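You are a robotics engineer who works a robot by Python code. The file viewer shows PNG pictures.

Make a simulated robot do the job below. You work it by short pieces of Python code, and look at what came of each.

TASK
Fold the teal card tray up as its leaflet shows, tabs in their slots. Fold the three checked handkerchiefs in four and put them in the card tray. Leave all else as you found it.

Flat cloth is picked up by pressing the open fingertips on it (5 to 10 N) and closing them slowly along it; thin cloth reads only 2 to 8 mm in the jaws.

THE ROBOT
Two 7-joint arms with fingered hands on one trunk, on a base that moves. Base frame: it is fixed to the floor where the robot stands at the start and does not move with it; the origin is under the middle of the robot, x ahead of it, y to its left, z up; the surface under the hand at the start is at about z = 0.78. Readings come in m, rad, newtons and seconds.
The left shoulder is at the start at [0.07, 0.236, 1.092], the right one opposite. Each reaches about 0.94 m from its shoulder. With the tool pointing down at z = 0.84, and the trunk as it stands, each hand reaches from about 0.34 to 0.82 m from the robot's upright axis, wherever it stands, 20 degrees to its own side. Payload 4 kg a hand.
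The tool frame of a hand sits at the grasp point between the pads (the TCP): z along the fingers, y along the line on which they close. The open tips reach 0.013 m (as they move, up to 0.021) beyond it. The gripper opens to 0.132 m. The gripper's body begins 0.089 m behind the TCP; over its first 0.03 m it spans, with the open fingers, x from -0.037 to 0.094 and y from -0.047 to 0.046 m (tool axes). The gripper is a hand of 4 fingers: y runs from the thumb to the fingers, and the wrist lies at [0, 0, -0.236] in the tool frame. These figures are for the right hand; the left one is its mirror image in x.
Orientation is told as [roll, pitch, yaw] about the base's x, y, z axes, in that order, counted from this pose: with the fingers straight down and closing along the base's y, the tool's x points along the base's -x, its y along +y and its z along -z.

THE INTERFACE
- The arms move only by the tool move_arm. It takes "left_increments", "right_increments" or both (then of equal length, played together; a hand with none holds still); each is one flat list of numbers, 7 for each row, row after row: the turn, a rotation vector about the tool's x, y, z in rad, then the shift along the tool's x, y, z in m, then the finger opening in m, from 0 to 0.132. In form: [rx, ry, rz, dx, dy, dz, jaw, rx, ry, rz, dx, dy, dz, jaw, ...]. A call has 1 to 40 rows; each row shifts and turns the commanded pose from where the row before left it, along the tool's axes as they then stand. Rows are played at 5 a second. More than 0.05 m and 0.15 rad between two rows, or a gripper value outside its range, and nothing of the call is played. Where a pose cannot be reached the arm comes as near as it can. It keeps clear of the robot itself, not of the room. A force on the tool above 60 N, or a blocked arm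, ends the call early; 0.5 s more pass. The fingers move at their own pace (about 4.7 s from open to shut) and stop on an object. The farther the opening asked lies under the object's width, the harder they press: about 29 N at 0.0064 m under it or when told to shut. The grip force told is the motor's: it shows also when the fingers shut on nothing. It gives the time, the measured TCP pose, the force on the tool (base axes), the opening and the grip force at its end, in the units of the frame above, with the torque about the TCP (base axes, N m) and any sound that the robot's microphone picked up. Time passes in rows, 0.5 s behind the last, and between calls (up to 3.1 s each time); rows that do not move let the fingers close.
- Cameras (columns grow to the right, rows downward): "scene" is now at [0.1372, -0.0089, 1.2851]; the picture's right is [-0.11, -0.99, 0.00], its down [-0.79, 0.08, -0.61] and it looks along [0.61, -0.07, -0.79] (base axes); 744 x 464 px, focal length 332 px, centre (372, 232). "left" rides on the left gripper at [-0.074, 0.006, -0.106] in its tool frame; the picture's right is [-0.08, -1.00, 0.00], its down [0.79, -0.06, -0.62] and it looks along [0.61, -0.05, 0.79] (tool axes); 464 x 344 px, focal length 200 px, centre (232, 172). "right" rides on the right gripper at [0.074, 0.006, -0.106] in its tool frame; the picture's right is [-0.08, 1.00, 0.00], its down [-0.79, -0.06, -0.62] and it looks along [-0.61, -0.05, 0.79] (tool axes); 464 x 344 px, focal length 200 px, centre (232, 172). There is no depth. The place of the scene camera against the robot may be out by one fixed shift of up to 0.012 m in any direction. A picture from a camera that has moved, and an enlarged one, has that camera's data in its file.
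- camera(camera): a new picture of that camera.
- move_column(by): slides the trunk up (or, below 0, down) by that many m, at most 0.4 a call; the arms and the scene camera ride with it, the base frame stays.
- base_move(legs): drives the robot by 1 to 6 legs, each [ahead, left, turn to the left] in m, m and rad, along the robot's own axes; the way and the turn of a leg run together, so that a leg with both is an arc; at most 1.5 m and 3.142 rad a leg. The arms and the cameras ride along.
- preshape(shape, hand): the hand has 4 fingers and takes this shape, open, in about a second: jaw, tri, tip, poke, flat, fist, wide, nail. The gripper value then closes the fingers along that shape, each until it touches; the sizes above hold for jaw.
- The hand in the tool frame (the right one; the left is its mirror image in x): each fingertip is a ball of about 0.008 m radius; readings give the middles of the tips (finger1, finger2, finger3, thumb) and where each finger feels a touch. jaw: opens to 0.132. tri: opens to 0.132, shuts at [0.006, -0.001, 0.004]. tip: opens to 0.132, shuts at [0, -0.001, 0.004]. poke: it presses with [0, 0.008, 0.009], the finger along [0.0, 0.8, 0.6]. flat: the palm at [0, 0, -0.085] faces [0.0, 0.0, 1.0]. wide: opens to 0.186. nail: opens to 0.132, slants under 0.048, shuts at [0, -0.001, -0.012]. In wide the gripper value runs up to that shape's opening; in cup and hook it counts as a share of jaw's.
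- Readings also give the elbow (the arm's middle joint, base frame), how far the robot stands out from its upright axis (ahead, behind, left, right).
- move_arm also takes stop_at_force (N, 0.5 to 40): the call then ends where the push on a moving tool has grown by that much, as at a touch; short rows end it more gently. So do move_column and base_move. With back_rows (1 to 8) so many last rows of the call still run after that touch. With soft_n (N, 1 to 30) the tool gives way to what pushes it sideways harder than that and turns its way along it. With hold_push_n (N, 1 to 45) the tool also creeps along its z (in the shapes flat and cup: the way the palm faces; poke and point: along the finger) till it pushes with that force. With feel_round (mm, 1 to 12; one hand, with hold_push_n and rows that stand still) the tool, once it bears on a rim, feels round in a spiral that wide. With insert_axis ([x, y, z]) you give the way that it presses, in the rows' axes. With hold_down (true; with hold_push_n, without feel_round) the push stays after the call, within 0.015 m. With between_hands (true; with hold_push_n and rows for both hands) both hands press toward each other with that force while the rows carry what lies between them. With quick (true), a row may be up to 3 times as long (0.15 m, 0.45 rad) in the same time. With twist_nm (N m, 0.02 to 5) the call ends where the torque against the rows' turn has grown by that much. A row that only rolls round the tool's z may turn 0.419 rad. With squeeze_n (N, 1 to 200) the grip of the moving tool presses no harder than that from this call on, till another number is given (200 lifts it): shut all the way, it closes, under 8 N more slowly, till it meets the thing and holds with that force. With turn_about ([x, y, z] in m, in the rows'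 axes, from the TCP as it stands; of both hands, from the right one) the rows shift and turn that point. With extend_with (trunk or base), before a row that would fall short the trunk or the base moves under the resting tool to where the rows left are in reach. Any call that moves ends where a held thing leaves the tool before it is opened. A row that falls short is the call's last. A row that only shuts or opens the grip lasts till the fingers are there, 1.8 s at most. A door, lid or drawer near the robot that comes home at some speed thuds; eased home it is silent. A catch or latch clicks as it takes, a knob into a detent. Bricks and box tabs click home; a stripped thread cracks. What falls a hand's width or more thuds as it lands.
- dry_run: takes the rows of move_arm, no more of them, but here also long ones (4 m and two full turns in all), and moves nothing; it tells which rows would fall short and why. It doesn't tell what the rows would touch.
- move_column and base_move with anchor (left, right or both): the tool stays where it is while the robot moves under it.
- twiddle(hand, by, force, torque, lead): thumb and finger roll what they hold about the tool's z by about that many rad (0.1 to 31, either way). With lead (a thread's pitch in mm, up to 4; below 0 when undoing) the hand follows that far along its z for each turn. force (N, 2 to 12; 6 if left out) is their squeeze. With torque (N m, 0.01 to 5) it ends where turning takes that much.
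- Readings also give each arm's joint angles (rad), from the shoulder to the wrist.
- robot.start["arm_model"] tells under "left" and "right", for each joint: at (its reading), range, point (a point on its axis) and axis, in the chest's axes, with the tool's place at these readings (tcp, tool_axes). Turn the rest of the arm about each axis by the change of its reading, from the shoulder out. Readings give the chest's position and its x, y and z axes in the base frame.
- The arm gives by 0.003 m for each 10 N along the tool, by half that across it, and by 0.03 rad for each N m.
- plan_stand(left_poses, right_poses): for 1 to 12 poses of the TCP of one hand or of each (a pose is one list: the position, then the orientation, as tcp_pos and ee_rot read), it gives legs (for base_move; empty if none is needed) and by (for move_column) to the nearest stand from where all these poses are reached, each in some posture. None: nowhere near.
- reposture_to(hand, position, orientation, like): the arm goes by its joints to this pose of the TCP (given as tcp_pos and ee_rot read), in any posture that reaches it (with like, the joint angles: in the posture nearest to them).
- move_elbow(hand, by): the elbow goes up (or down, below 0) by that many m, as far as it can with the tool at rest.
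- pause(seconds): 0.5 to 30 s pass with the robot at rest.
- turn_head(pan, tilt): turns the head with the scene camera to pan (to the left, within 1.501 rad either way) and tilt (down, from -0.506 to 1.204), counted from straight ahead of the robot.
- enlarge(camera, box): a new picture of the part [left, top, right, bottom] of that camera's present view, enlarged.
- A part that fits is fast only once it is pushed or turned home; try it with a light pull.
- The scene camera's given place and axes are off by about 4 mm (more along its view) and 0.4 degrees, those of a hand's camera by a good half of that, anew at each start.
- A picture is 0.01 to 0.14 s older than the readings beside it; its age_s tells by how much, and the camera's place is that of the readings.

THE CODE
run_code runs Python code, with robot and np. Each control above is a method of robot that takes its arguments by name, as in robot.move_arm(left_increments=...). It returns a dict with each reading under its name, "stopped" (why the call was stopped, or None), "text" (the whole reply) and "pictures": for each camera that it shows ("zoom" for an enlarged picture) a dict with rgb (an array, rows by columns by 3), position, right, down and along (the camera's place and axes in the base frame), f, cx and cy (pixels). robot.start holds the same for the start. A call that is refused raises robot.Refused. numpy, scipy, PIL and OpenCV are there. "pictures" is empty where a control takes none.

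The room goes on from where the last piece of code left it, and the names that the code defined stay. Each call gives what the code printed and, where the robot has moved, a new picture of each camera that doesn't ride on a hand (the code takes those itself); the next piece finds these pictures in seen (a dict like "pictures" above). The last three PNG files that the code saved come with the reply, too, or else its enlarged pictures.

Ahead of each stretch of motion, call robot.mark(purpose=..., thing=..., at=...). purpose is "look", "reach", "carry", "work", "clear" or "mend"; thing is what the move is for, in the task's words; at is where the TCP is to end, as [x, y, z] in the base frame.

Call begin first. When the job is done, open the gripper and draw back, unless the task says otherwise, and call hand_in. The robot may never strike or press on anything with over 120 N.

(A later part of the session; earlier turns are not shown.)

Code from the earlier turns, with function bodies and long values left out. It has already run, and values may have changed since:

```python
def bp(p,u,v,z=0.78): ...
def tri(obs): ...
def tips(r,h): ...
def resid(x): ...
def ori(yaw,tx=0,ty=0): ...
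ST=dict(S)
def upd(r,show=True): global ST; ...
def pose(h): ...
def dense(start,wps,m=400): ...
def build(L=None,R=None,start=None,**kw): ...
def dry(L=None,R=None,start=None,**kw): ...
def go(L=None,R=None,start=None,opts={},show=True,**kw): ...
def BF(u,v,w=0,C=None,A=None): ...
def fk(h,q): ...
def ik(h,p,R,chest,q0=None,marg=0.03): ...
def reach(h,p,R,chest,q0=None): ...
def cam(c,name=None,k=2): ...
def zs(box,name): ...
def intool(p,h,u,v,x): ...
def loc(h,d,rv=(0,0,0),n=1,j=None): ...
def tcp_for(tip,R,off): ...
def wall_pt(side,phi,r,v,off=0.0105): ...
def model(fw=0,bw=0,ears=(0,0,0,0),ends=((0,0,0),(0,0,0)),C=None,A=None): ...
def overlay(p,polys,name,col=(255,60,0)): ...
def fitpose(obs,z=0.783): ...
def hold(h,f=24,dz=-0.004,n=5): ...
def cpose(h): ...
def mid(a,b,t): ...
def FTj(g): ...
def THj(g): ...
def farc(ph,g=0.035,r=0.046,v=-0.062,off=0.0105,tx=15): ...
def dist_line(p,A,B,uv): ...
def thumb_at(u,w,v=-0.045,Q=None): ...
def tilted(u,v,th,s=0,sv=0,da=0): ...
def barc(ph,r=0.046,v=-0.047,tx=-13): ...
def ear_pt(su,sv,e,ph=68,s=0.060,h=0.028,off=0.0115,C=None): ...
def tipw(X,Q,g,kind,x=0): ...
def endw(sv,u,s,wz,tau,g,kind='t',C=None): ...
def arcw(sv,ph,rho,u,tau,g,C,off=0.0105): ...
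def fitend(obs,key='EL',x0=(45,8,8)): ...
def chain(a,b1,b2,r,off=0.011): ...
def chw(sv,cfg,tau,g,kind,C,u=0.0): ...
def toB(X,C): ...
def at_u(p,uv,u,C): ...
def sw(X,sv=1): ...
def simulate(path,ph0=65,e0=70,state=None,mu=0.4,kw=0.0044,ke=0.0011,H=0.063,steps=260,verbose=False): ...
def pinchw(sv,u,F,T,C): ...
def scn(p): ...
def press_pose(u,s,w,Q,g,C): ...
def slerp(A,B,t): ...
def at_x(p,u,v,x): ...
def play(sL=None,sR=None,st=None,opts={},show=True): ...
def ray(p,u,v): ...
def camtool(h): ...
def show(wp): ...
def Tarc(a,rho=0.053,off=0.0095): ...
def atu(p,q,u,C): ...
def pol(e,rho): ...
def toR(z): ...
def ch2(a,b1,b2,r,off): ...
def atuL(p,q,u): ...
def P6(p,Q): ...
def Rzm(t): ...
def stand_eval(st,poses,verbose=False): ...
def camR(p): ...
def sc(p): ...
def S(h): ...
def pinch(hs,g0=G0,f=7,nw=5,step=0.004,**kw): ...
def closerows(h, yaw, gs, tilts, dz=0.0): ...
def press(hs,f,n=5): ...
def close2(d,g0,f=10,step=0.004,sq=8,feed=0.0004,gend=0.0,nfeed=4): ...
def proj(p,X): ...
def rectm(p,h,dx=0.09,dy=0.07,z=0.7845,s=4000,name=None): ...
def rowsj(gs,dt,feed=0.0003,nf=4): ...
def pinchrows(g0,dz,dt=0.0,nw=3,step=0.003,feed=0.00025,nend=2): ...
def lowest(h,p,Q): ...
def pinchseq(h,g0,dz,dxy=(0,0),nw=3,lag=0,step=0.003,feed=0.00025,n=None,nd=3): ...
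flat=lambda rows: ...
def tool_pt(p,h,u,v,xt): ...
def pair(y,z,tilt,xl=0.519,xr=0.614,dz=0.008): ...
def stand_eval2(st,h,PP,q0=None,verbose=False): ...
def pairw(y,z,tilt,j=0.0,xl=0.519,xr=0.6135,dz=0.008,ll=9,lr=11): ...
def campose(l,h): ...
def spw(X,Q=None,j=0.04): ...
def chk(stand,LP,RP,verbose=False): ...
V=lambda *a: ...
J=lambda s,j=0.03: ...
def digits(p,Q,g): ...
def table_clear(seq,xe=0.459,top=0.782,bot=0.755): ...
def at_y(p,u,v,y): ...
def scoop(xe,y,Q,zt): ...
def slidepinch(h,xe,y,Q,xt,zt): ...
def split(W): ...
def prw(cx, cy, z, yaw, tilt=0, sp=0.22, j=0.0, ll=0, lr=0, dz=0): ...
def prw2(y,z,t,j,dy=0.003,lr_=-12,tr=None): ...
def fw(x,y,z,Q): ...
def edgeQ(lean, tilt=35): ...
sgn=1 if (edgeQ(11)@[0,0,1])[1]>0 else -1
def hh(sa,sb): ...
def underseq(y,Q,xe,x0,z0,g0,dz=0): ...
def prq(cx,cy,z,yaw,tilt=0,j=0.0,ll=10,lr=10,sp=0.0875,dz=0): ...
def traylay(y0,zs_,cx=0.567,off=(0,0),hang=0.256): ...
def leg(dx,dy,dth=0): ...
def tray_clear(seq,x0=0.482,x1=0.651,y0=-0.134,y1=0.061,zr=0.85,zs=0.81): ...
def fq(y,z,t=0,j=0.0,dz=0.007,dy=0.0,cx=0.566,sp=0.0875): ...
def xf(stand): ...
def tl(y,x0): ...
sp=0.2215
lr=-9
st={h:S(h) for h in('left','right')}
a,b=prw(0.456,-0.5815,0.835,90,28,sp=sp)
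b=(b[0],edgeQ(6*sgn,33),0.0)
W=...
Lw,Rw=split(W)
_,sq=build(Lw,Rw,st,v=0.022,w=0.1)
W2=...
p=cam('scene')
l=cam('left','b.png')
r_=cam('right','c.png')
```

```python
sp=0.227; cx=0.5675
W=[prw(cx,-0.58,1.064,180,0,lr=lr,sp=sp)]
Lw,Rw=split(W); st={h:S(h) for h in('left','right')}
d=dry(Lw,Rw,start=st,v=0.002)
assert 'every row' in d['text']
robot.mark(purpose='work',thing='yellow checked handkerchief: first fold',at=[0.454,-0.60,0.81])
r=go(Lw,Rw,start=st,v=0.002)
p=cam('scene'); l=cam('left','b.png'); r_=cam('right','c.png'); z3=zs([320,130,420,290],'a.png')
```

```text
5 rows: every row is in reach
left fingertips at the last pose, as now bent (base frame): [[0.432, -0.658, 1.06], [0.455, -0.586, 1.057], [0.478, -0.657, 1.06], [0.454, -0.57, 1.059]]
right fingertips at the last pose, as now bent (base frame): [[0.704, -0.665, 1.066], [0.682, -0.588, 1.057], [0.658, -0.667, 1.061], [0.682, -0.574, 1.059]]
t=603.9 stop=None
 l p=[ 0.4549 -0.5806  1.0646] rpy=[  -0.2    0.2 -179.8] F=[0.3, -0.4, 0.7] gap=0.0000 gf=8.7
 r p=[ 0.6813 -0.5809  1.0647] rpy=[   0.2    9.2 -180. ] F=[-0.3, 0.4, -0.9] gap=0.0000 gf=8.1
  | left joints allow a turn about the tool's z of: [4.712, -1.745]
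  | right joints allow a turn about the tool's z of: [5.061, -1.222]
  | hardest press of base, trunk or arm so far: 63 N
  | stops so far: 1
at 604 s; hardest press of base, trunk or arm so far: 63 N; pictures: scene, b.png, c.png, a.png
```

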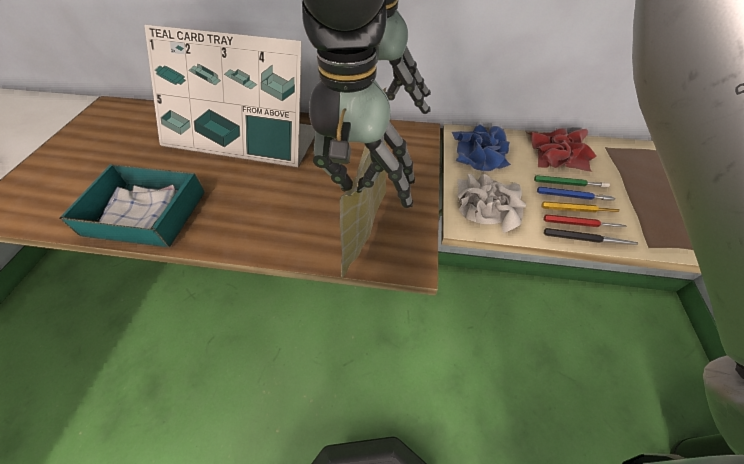

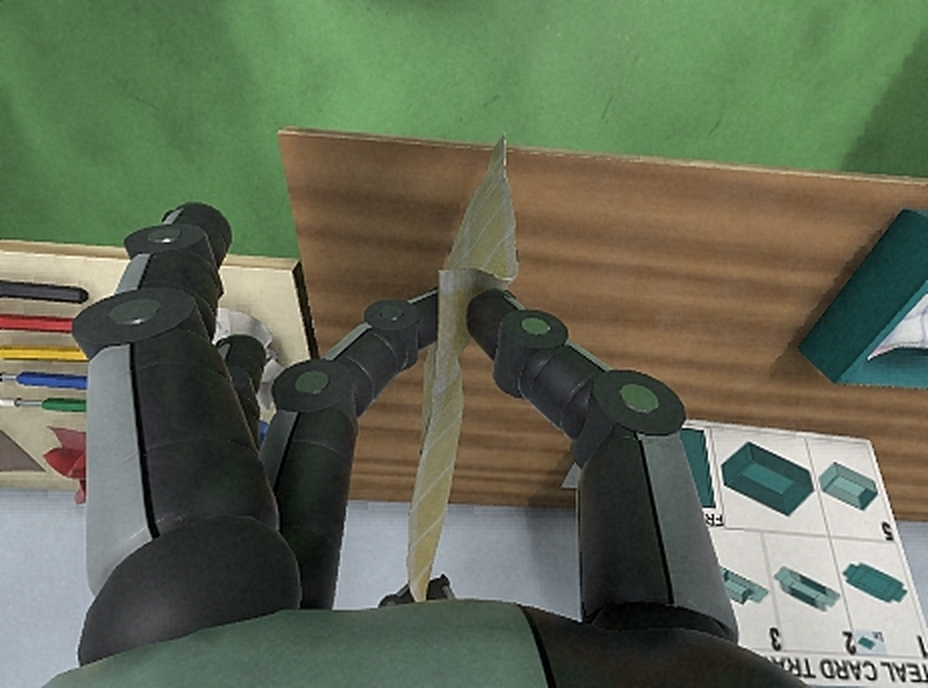

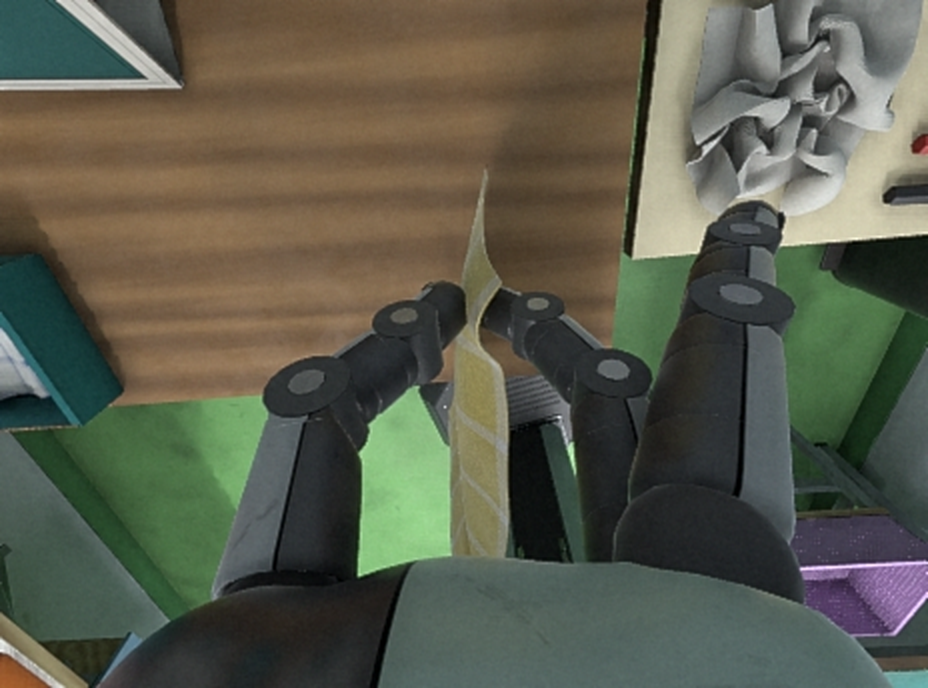

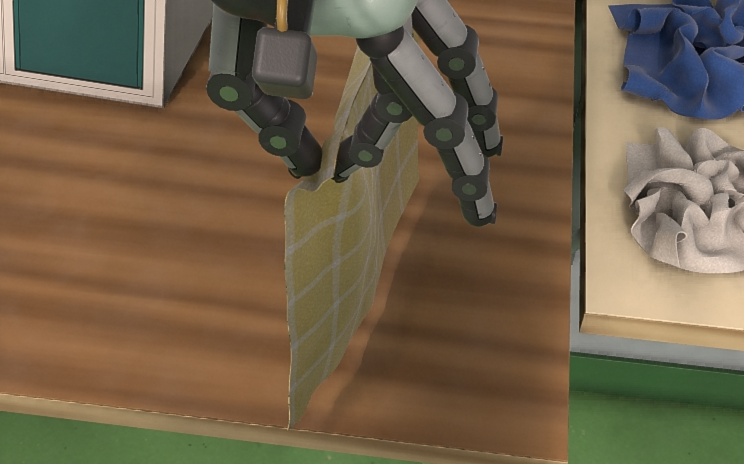

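```python
def fy(y,z,t=0,j=0.0,tw=0.0,lr_=-9,dz=0.004,cx_=0.5675,tr=None):
    a,_=prw(cx_,y,z,180-tw*0+tw,t,sp=sp,j=j,dz=dz); _,b=prw(cx_,y,z,180+tw,t if tr is None else tr,sp=sp,j=j,lr=lr_,dz=dz); return a,b
print(fy(-0.572,1.05,tw=9)[0][0],fy(-0.572,1.05,tw=9)[1][0])
W=[fy(-0.572,1.054,tw=9,lr_=-14),fy(-0.578,1.042,tw=9,lr_=-14),fy(-0.596,1.026,tw=8,lr_=-13),fy(-0.64,0.985,tw=4,lr_=-11),fy(-0.70,0.922,tw=0),fy(-0.716,0.904,-2,tw=0)]
Lw,Rw=split(W); st={h:S(h) for h in('left','right')}
d=dry(Lw,Rw,start=st,v=0.012,w=0.06)
if 'every row' in d['text']:
    r=go(Lw,Rw,start=st,v=0.012,w=0.06)
    z3=zs([320,160,460,310],'a.png'); l=cam('left','b.png'); r_=cam('right','c.png')
```

```text
[ 0.4554 -0.5898  1.052 ] [ 0.6796 -0.5542  1.048 ]
24 rows: every row is in reach
left fingertips at the last pose, as now bent (base frame): [[0.431, -0.793, 0.904], [0.454, -0.721, 0.899], [0.477, -0.792, 0.904], [0.454, -0.705, 0.9]]
right fingertips at the last pose, as now bent (base frame): [[0.703, -0.8, 0.906], [0.682, -0.723, 0.895], [0.658, -0.802, 0.901], [0.681, -0.709, 0.896]]
t=609.9 stop=None
 l p=[ 0.4536 -0.7152  0.9055] rpy=[   1.9    0.  -179.9] F=[0.5, -0.3, 0.7] gap=0.0000 gf=8.4
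 r p=[ 0.6809 -0.717   0.9013] rpy=[   1.9    9.  -179.7] F=[-0.5, 0.2, -0.7] gap=0.0000 gf=7.9
  | left joints allow a turn about the tool's z of: [1.396, -1.571]
  | right joints allow a turn about the tool's z of: [5.061, -1.222]
  | hardest press of base, trunk or arm so far: 63 N
  | stops so far: 1
at 610 s; hardest press of base, trunk or arm so far: 63 N; pictures: scene, a.png, b.png, c.png
```

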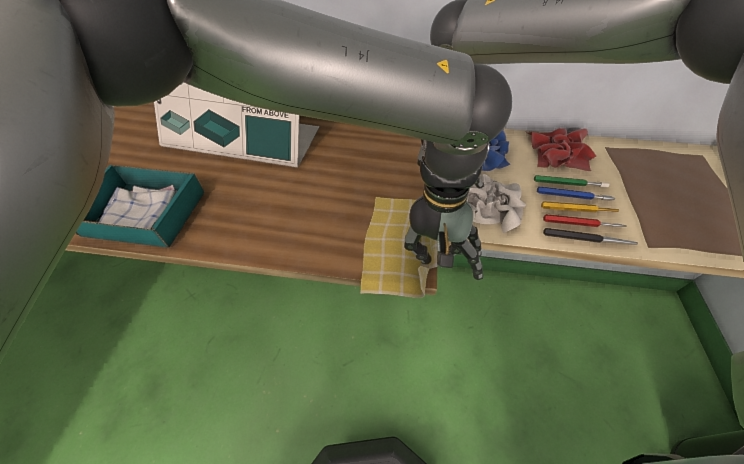

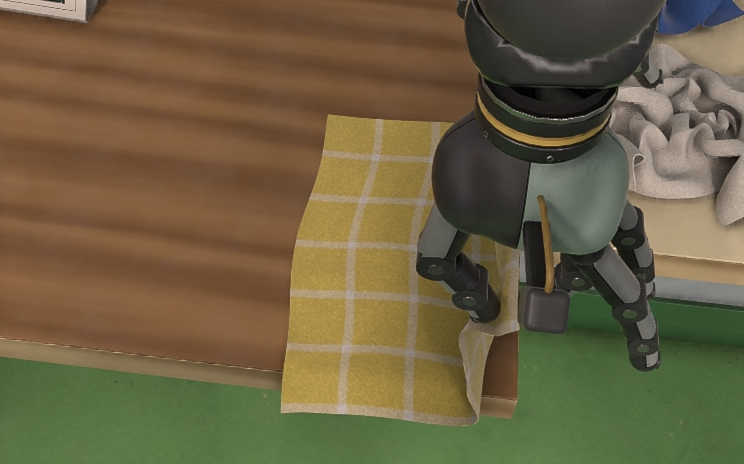

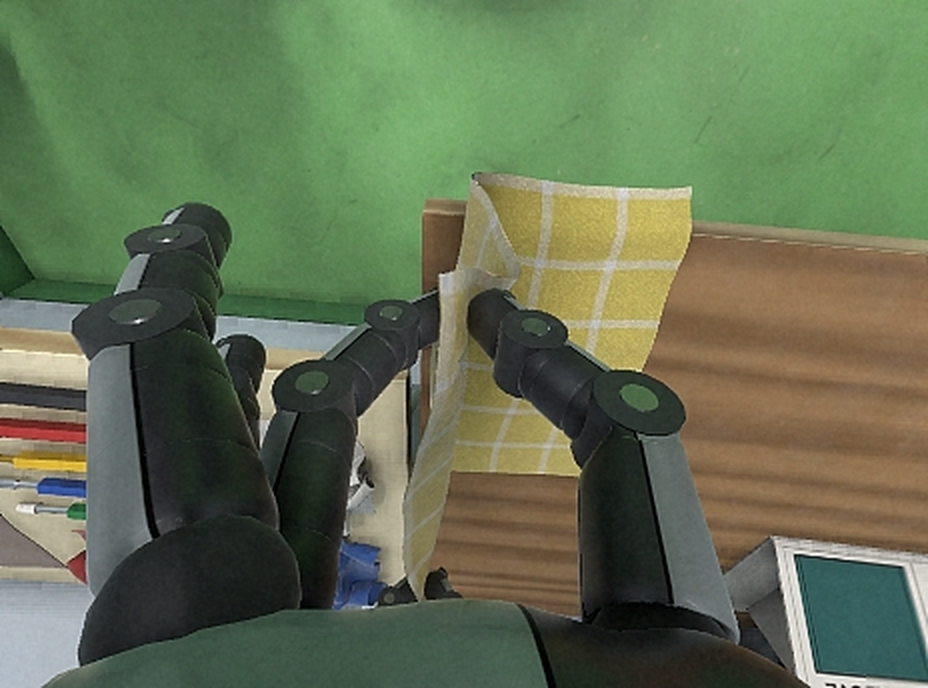

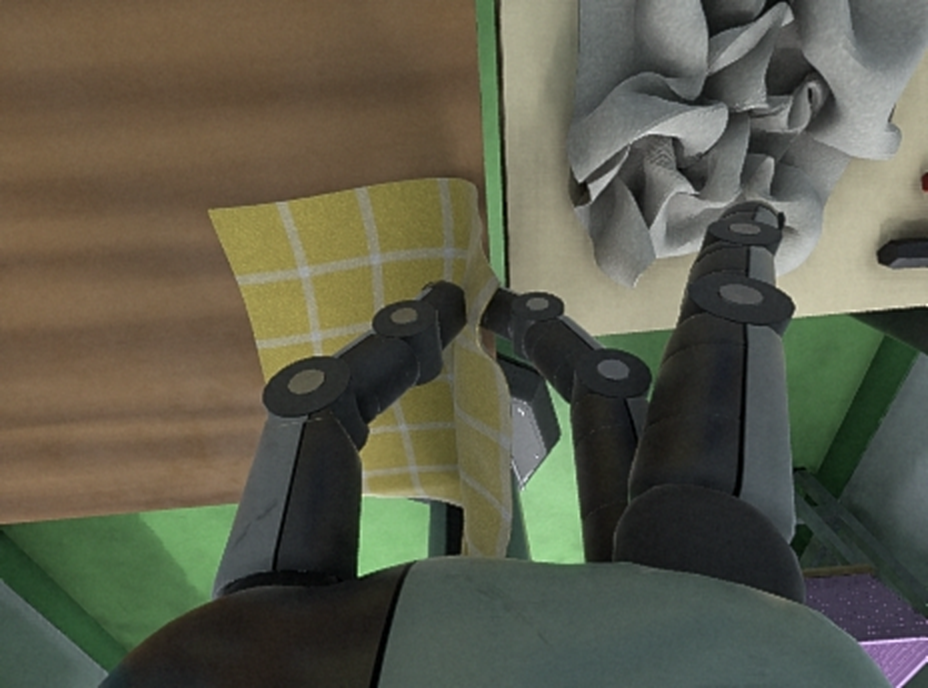

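```python
z=0.7835
print('L tail',bp(l,691,187,z),bp(l,684,268,z),bp(l,660,325,z),'stripes',bp(l,623,189,z),bp(l,547,181,z),bp(l,473,175,z+0.004))
print('R tail',bp(r_,209,210,z),bp(r_,240,283,z),bp(r_,259,345,z),'stripes',bp(r_,283,202,z),bp(r_,363,188,z),bp(r_,444,179,z+0.002),bp(r_,476,186,z+.01))
print('scene tail',bp(z3,281,413,z),bp(z3,329,115,z),'stripes',bp(z3,343,414,z),bp(z3,408,419,z),bp(z3,470,425,z+.003))
print('near tri',tri([(l,691,187),(z3,281,413)]),tri([(l,623,189),(z3,343,414)]),tri([(l,547,181),(z3,408,419)]))
print('edge',bp(l,750,237,.7815),bp(l,440,212,.7815))
```

```text
L tail [ 0.4374 -0.5978  0.7835] [ 0.4846 -0.5816  0.7835] [ 0.5276 -0.58    0.7835] stripes [ 0.4416 -0.6338  0.7835] [ 0.4411 -0.6759  0.7835] [ 0.4405 -0.7163  0.7875]
R tail [ 0.7046 -0.5783  0.7835] [ 0.6614 -0.5806  0.7835] [ 0.6182 -0.5782  0.7835] stripes [ 0.7056 -0.6203  0.7835] [ 0.7093 -0.6658  0.7835] [ 0.7107 -0.7106  0.7855] [ 0.7068 -0.7273  0.7935]
scene tail [ 0.4301 -0.5872  0.7835] [ 0.7005 -0.5794  0.7835] stripes [ 0.4356 -0.6273  0.7835] [ 0.4385 -0.6696  0.7835] [ 0.4388 -0.7095  0.7865]
near tri (array([ 0.4437, -0.584 ,  0.7572]), [np.float64(0.0003147578356190054), np.float64(0.0003147578356190616)]) (array([ 0.4471, -0.626 ,  0.7619]), [np.float64(0.0004347670092044463), np.float64(0.0004347670092046912)]) (array([ 0.4473, -0.6711,  0.7644]), [np.float64(0.0014692100231005344), np.float64(0.0014692100231004427)])
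edge [ 0.4624 -0.5507  0.7815] [ 0.4642 -0.7334  0.7815]
at 610 s; hardest press of base, trunk or arm so far: 63 N; pictures: none, as the robot has not moved
```

```python
W=[fy(-0.70,0.899,-5,cx_=0.568),fy(-0.655,0.879,-9,cx_=0.57,dz=0.002),fy(-0.622,0.846,-12,cx_=0.571,dz=0,lr_=-11),fy(-0.61,0.826,-13,cx_=0.571,dz=0,lr_=-12,tr=-12)]
Lw,Rw=split(W); st={h:S(h) for h in('left','right')}
d=dry(Lw,Rw,start=st,v=0.012,w=0.06)
if 'every row' in d['text']:
    r=go(Lw,Rw,start=st,v=0.012,w=0.06)
    z3=zs([320,160,460,310],'a.png'); l=cam('left','b.png'); r_=cam('right','c.png')
```

```text
14 rows: every row is in reach
left fingertips at the last pose, as now bent (base frame): [[0.435, -0.687, 0.84], [0.458, -0.617, 0.82], [0.481, -0.686, 0.839], [0.458, -0.601, 0.819]]
right fingertips at the last pose, as now bent (base frame): [[0.705, -0.691, 0.846], [0.685, -0.617, 0.821], [0.66, -0.694, 0.839], [0.685, -0.603, 0.82]]
t=613.9 stop=None
 l p=[ 0.4582 -0.6095  0.8262] rpy=[ 12.9   0.1 179.9] F=[0.3, -0.3, 0.7] gap=0.0000 gf=7.7
 r p=[ 0.6846 -0.6096  0.8259] rpy=[  12.2   11.8 -178.8] F=[0.0, 0.5, -0.4] gap=0.0000 gf=8.4
  | left joints allow a turn about the tool's z of: [4.538, -1.92]
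  | right joints allow a turn about the tool's z of: [5.236, -1.222]
  | hardest press of base, trunk or arm so far: 63 N
  | stops so far: 1
at 614 s; hardest press of base, trunk or arm so far: 63 N; pictures: scene, a.png, b.png, c.png
```

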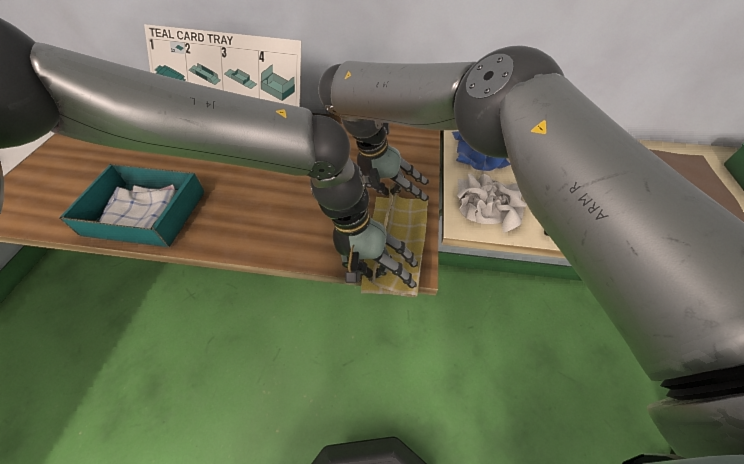

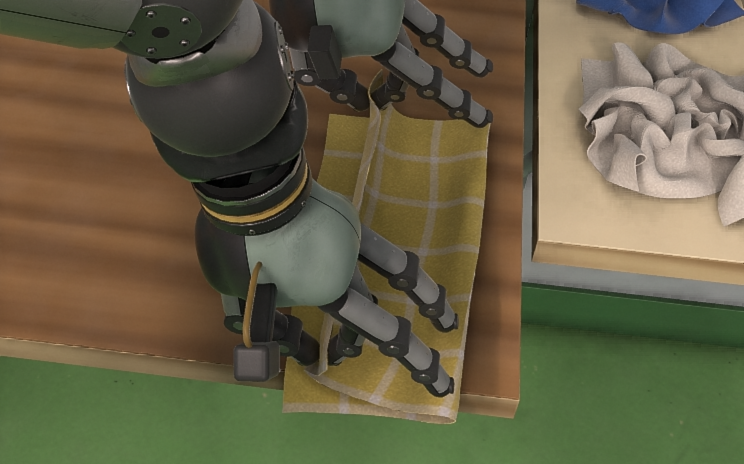

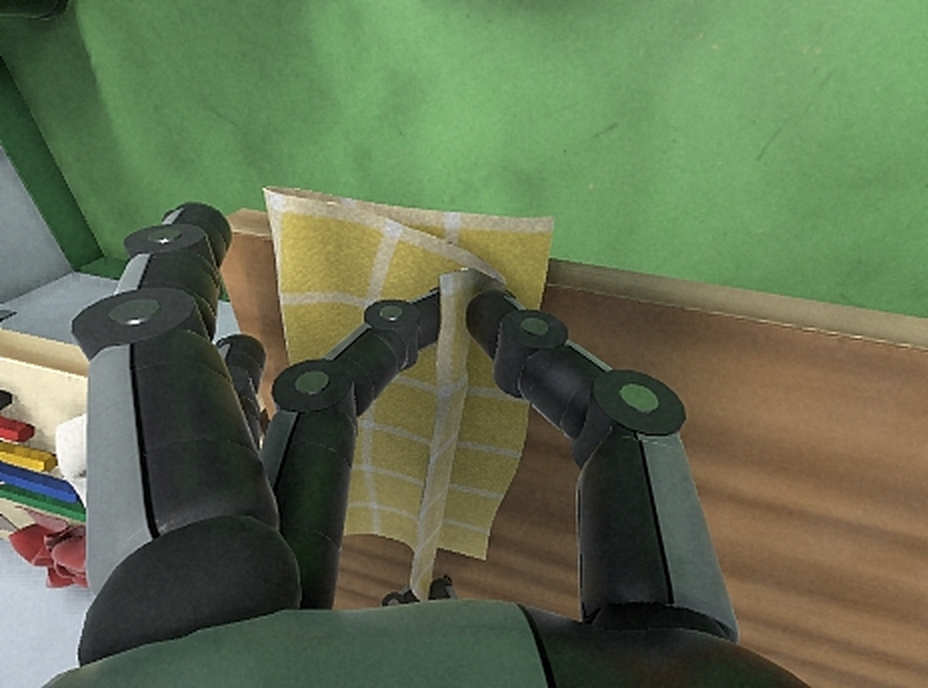

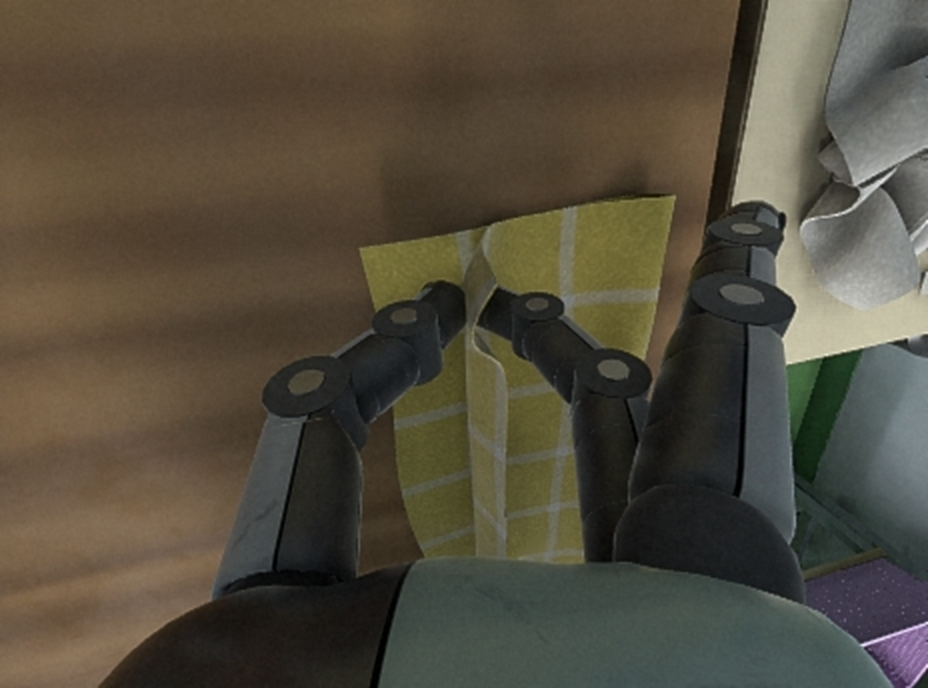

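```python
z=0.7835
print('L tail',bp(l,554,218,z),bp(l,545,285,z),bp(l,527,420,z),'fold',bp(l,262,187,.787),bp(l,280,300,.787),'top stripe',bp(l,379,285,.792),'low stripe',bp(l,454,212,z))
print('R tail',bp(r_,360,249,z),'fold',bp(r_,676,195,.787),bp(r_,658,295,.787),'top stripe',bp(r_,566,298,.789))
print('tri',tri([(l,554,218),(z3,283,413)]),tri([(l,454,212),(z3,344,414)]),tri([(l,262,187),(z3,457,423)]))
```

```text
L tail [ 0.4355 -0.5888  0.7835] [ 0.4628 -0.5866  0.7835] [ 0.5423 -0.5801  0.7835] fold [ 0.4397 -0.7039  0.787 ] [ 0.4935 -0.7083  0.787 ] top stripe [ 0.4717 -0.6544  0.792 ] low stripe [ 0.439  -0.6259  0.7835]
R tail [ 0.7034 -0.5786  0.7835] fold [ 0.7081 -0.7095  0.787 ] [ 0.6647 -0.7067  0.787 ] top stripe [ 0.6715 -0.6608  0.789 ]
tri (array([ 0.4429, -0.5865,  0.7595]), [np.float64(0.0018622897319815735), np.float64(0.0018622897319815232)]) (array([ 0.4409, -0.6271,  0.7751]), [np.float64(0.0013058879365683623), np.float64(0.0013058879365683445)]) (array([ 0.4369, -0.6998,  0.7916]), [np.float64(0.0009428505272447733), np.float64(0.0009428505272448549)])
at 614 s; hardest press of base, trunk or arm so far: 63 N; pictures: none, as the robot has not moved
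```

```python
def fy2(y,z,t,j,tr=None,lr_=-12): 
    a,b=fy(y,z,t,j=j,dz=0,cx_=0.571,lr_=lr_,tr=tr); b[0][1]-=0.001; return a,b
W=[fy2(-0.597,0.812,-14,0,tr=-11),fy2(-0.589,0.803,-14,0,tr=-11),fy2(-0.581,0.804,-10,0.014,tr=-8),fy2(-0.565,0.805,-4,0.036,tr=-3)]
Lw,Rw=split(W); st={h:S(h) for h in('left','right')}
d=dry(Lw,Rw,start=st,v=0.008,w=0.06)
_,sq=build(Lw,Rw,st,v=0.008,w=0.06)
print(table_clear(sq['left'],xe=0.3,top=0.782),table_clear(sq['right'],xe=0.3,top=0.782))
if 'every row' in d['text']:
    robot.mark(purpose='work',thing='yellow checked handkerchief: lay the top edge down and let go',at=[float(v) for v in Lw[-1][0]])
    r=go(Lw,Rw,start=st,v=0.008,w=0.06)
    z3=zs([320,160,460,310],'a.png'); l=cam('left','b.png'); r_=cam('right','c.png')
```

```text
13 rows: every row is in reach
left fingertips at the last pose, as now bent (base frame): [[0.434, -0.644, 0.806], [0.457, -0.572, 0.798], [0.48, -0.643, 0.806], [0.457, -0.556, 0.799]]
right fingertips at the last pose, as now bent (base frame): [[0.706, -0.649, 0.812], [0.685, -0.573, 0.799], [0.661, -0.652, 0.805], [0.685, -0.559, 0.8]]
[('t', (0.0043, 5)), ('f', (0.008, 5)), ('td', (0.0174, 5)), ('fd', (0.0257, 5))] [('t', (0.0049, 5)), ('f', (0.0075, 4)), ('sg3', (0.017, 4)), ('td', (0.0182, 4))]
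t=617.0 stop=None
 l p=[ 0.4574 -0.5655  0.8046] rpy=[  4.3  -0.1 179.8] F=[0.2, -0.3, 0.6] gap=0.0335 gf=0.0
 r p=[ 0.6835 -0.5657  0.8048] rpy=[   3.1   11.9 -179.7] F=[-0.1, 0.5, -0.5] gap=0.0330 gf=0.1
  | left joints allow a turn about the tool's z of: [4.538, -1.92]
  | right joints allow a turn about the tool's z of: [6.283, -1.222]
  | hardest press of base, trunk or arm so far: 63 N
  | stops so far: 1
at 617 s; hardest press of base, trunk or arm so far: 63 N; pictures: scene, a.png, b.png, c.png
```

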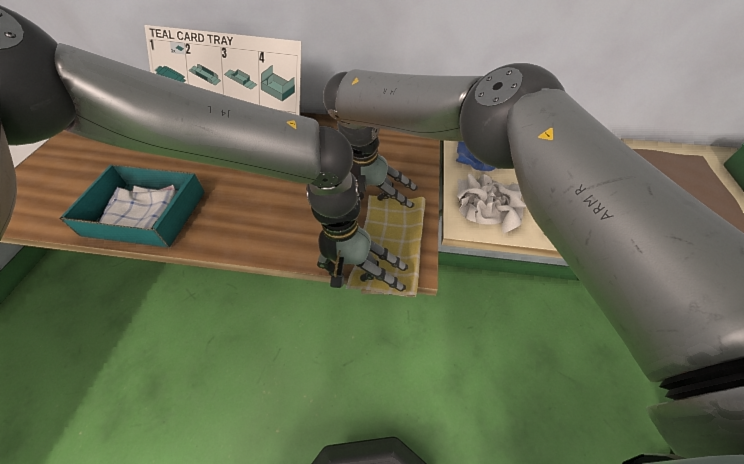

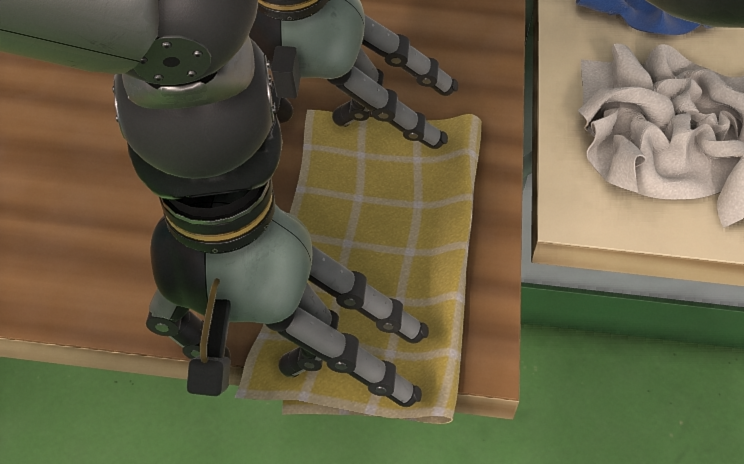

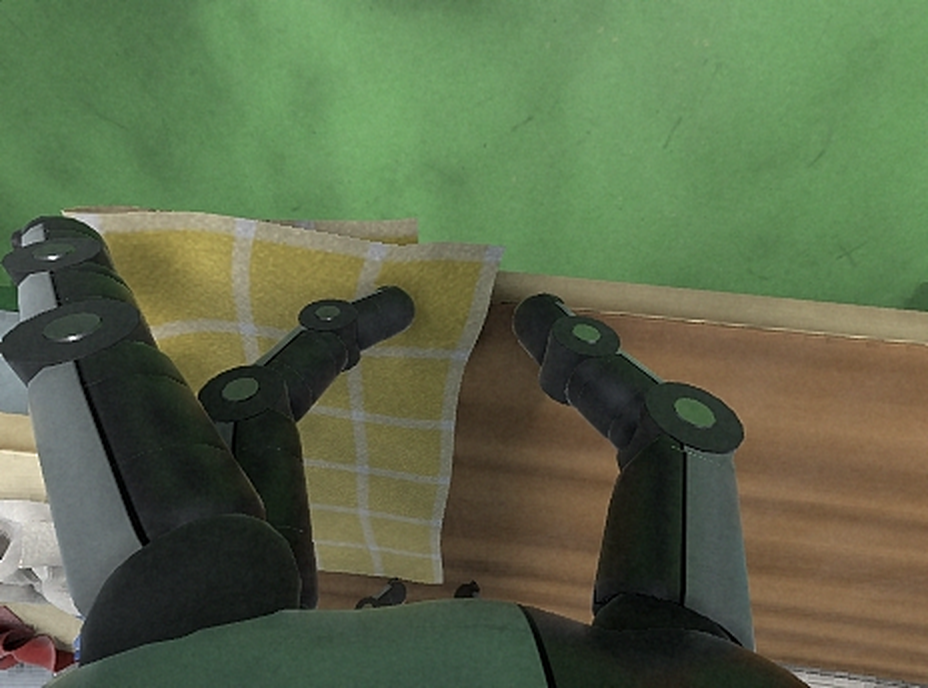

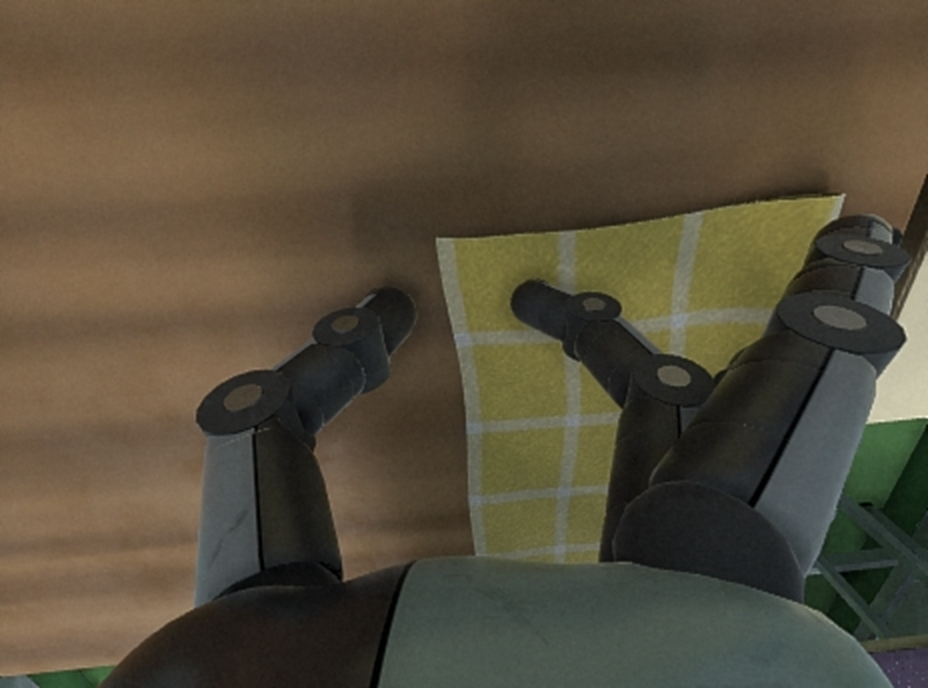

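```python
print('L top corner',bp(l,505,246,.786),'hem',bp(l,469,356,.786),bp(l,453,430,.786),bp(l,446,482,.786),'far',bp(l,443,583,.786),'low corner',bp(l,417,218,.7835),bp(l,417,218,.775),'fold',bp(l,62,210,.787))
print('top stripes',bp(l,376,243,.786),bp(l,247,219,.787))
print('R top corner',bp(r_,437,237,.786),bp(r_,457,340,.786),bp(r_,468,428,.786),'stripes',bp(r_,567,232,.786),bp(r_,695,212,.787),'fold',bp(r_,845,194,.788))
print('tri top',tri([(l,505,246),(z3,236,398)]),'low',tri([(l,417,218),(z3,283,413)]),'fold',tri([(l,62,210),(z3,452,422)]))
print('scene',bp(z3,236,398,.786),bp(z3,283,413,.78),bp(z3,307,110,.786),bp(z3,481,118,.787),bp(z3,452,422,.787))
```

```text
L top corner [ 0.4386 -0.556   0.786 ] hem [ 0.4867 -0.564   0.786 ] [ 0.5328 -0.5678  0.786 ] [ 0.5759 -0.5691  0.786 ] far [ 0.7045 -0.5652  0.786 ] low corner [ 0.4331 -0.5856  0.7835] [ 0.4364 -0.587   0.775 ] fold [ 0.4412 -0.7046  0.787 ]
top stripes [ 0.4421 -0.599   0.786 ] [ 0.4378 -0.6411  0.787 ]
R top corner [ 0.7071 -0.5592  0.786 ] [ 0.6679 -0.5625  0.786 ] [ 0.626  -0.5635  0.786 ] stripes [ 0.7048 -0.6035  0.786 ] [ 0.7079 -0.6461  0.787 ] fold [ 0.7095 -0.6949  0.788 ]
tri top (array([ 0.441 , -0.5546,  0.7775]), [np.float64(0.0015354437512785817), np.float64(0.001535443751278576)]) low (array([ 0.4355, -0.5866,  0.7752]), [np.float64(0.0008074478930828843), np.float64(0.0008074478930828506)]) fold (array([ 0.4369, -0.6963,  0.7937]), [np.float64(0.0010827928008438673), np.float64(0.001082792800843867)])
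scene [ 0.4352 -0.5551  0.786 ] [ 0.4323 -0.5869  0.78  ] [ 0.7013 -0.5599  0.786 ] [ 0.7134 -0.7004  0.787 ] [ 0.4392 -0.6967  0.787 ]
at 617 s; hardest press of base, trunk or arm so far: 63 N; pictures: none, as the robot has not moved
```

```python
QL=ori(180,1,3); QR=ori(180,4,3); g=0.05
def fw(x,y,z,Q,g_=0.05): return tipw([x,y,z],Q,g_,'f')
Lw=[fw(0.462,-0.598,0.811,ori(180,0,-2),0.04),fw(0.482,-0.645,0.812,QL),fw(0.487,-0.657,0.798,QL)]
Rw=[fw(0.68,-0.598,0.811,ori(180,10,-1),0.04),fw(0.668,-0.647,0.812,QR),fw(0.665,-0.660,0.7985,QR)]
st={h:S(h) for h in('left','right')}
d=dry(Lw,Rw,start=st,v=0.012,w=0.06)
assert 'every row' in d['text']
robot.mark(purpose='mend',thing='yellow checked handkerchief: even up the two halves',at=[0.487,-0.647,0.80])
r=go(Lw,Rw,start=st,v=0.012,w=0.06,show=False)
n=8
rl=[0,0,0,0,0,0,g]*4+loc('left',[0.0,-0.024,0],n=n)+[0,0,0,0,0,0,g]
rr=[0,0,0,0,0,0,g]*4+loc('right',[0.0,-0.018,0],n=n)+[0,0,0,0,0,0,g]
r=robot.move_arm(left_increments=rl,right_increments=rr,hold_push_n=2); upd(r)
for h in('left','right'): print(np.round(tips(ST,h),4))
z3=zs([320,160,460,310],'a.png'); l=cam('left','b.png'); r_=cam('right','c.png')
```

```text
9 rows: every row is in reach
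left fingertips at the last pose, as now bent (base frame): [[0.464, -0.727, 0.81], [0.487, -0.649, 0.798], [0.51, -0.728, 0.811], [0.487, -0.597, 0.802]]
right fingertips at the last pose, as now bent (base frame): [[0.687, -0.731, 0.815], [0.665, -0.652, 0.799], [0.642, -0.727, 0.808], [0.665, -0.601, 0.803]]
t=622.9 stop=None
 l p=[ 0.4866 -0.6481  0.7988] rpy=[  -3.2    0.9 -179.6] F=[0.4, -0.2, 0.9] gap=0.0486 gf=0.1
 r p=[ 0.6653 -0.6436  0.7991] rpy=[ -3.1   4.1 180. ] F=[0.0, 2.0, 2.6] gap=0.0499 gf=0.0
  | left joints allow a turn about the tool's z of: [1.571, -1.92]
  | right joints allow a turn about the tool's z of: [5.236, -1.222]
  | hardest press of base, trunk or arm so far: 63 N
  | stops so far: 1
[[ 0.464  -0.7503  0.8047]
 [ 0.4871 -0.6803  0.7923]
 [ 0.5099 -0.7518  0.8052]
 [ 0.4865 -0.6132  0.7966]]
[[ 0.6869 -0.7471  0.8083]
 [ 0.6662 -0.6756  0.7924]
 [ 0.6423 -0.7428  0.8009]
 [ 0.6656 -0.609   0.797 ]]
at 623 s; hardest press of base, trunk or arm so far: 63 N; pictures: scene, a.png, b.png, c.png
```

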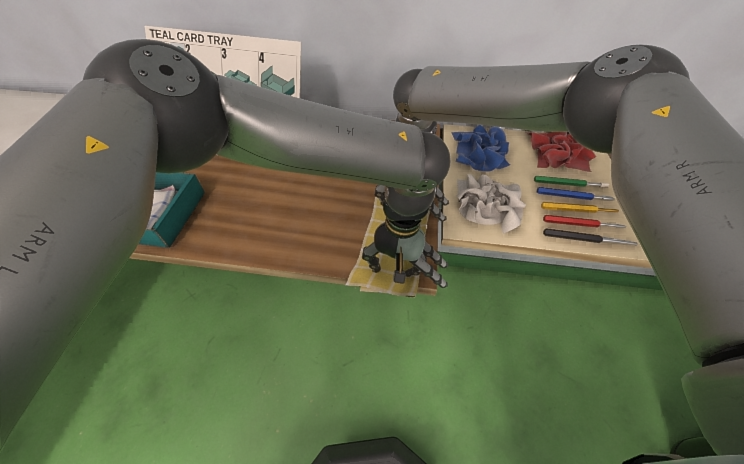

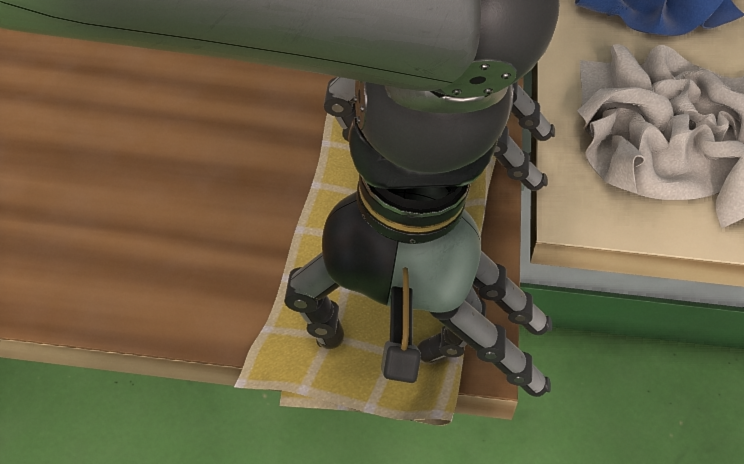

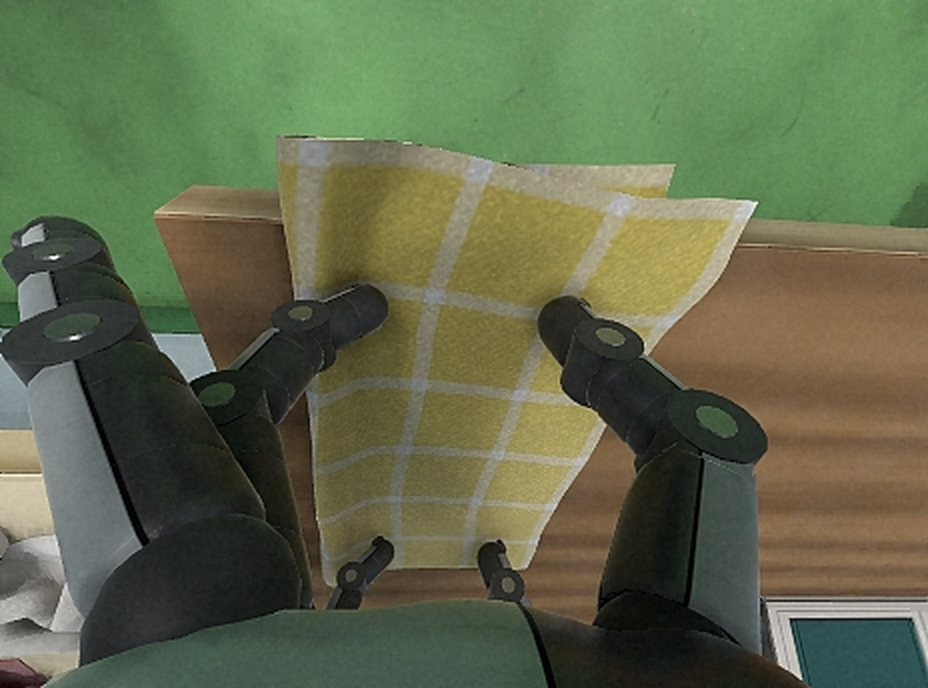

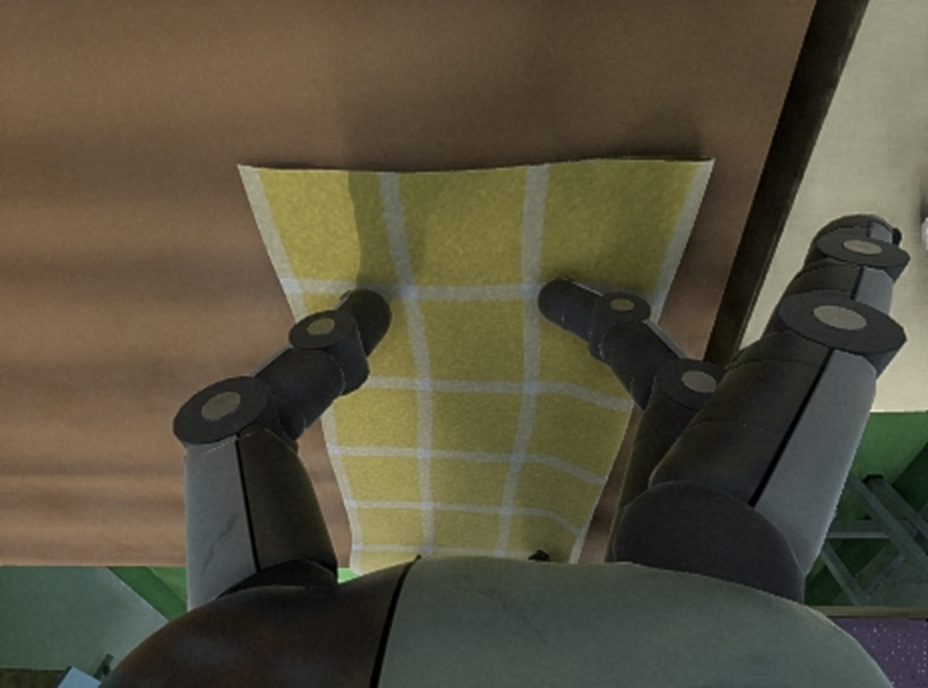

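```python
print('L top corner',bp(l,758,202,.786),'hem',bp(l,668,322,.786),bp(l,605,410,.786),bp(l,578,463,.786),'low corner',bp(l,675,165,.7835),bp(l,675,165,.775),'fold',bp(l,278,137,.787),bp(l,295,290,.787))
print('top stripes',bp(l,622,198,.786),bp(l,481,160,.787))
print('R top corner',bp(r_,238,165,.786),bp(r_,283,285,.786),'stripes',bp(r_,388,173,.786),bp(r_,538,165,.787),'fold',bp(r_,714,159,.788),bp(r_,632,405,.788))
print('scene',bp(z3,234,387,.786),bp(z3,280,406,.78),bp(z3,452,423,.787))
```

```text
L top corner [ 0.4472 -0.5619  0.786 ] hem [ 0.4929 -0.5714  0.786 ] [ 0.5422 -0.5802  0.786 ] [ 0.5827 -0.5818  0.786 ] low corner [ 0.4392 -0.5909  0.7835] [ 0.4412 -0.5859  0.775 ] fold [ 0.4391 -0.7007  0.787 ] [ 0.485  -0.7045  0.787 ]
top stripes [ 0.4488 -0.6046  0.786 ] [ 0.4409 -0.6479  0.787 ]
R top corner [ 0.7135 -0.5789  0.786 ] [ 0.6743 -0.5796  0.786 ] stripes [ 0.7086 -0.6236  0.786 ] [ 0.7082 -0.6671  0.787 ] fold [ 0.7069 -0.7142  0.788 ] [ 0.6172 -0.7066  0.788 ]
scene [ 0.4433 -0.5528  0.786 ] [ 0.4373 -0.5847  0.78  ] [ 0.4387 -0.6976  0.787 ]
at 623 s; hardest press of base, trunk or arm so far: 63 N; pictures: none, as the robot has not moved
```

```python
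st={'left':(*pose('left'),0.05)}
Lw=[fw(0.487,-0.678,0.803,QL),fw(0.487,-0.66,0.804,QL),fw(0.487,-0.655,0.7935,QL)]
r=go(Lw,None,start=st,v=0.008,show=False)
rl=[0,0,0,0,0,0,g]*4+loc('left',[0.0,-0.020,0],n=8)+[0,0,0,0,0,0,g]
r=robot.move_arm(left_increments=rl,hold_push_n=3.5); upd(r)
print(np.round(tips(ST,'left'),4))
z3=zs([320,160,460,310],'a.png'); l=cam('left','b.png'); r_=cam('right','c.png')
```

```text
t=627.9 stop=None
 l p=[ 0.4874 -0.6417  0.7986] rpy=[ -3.    0.9 179.9] F=[0.4, 1.2, 4.2] gap=0.0489 gf=0.0
 r p=[ 0.6653 -0.6447  0.7988] rpy=[ -2.9   4.1 179.9] F=[-0.5, -0.2, 3.9] gap=0.0498 gf=0.0
  | left joints allow a turn about the tool's z of: [2.094, -1.92]
  | hardest press of base, trunk or arm so far: 63 N
  | stops so far: 1
[[ 0.4639 -0.7437  0.8048]
 [ 0.4874 -0.6753  0.7917]
 [ 0.5098 -0.7456  0.8053]
 [ 0.4876 -0.6068  0.7962]]
at 628 s; hardest press of base, trunk or arm so far: 63 N; pictures: scene, a.png, b.png, c.png
```

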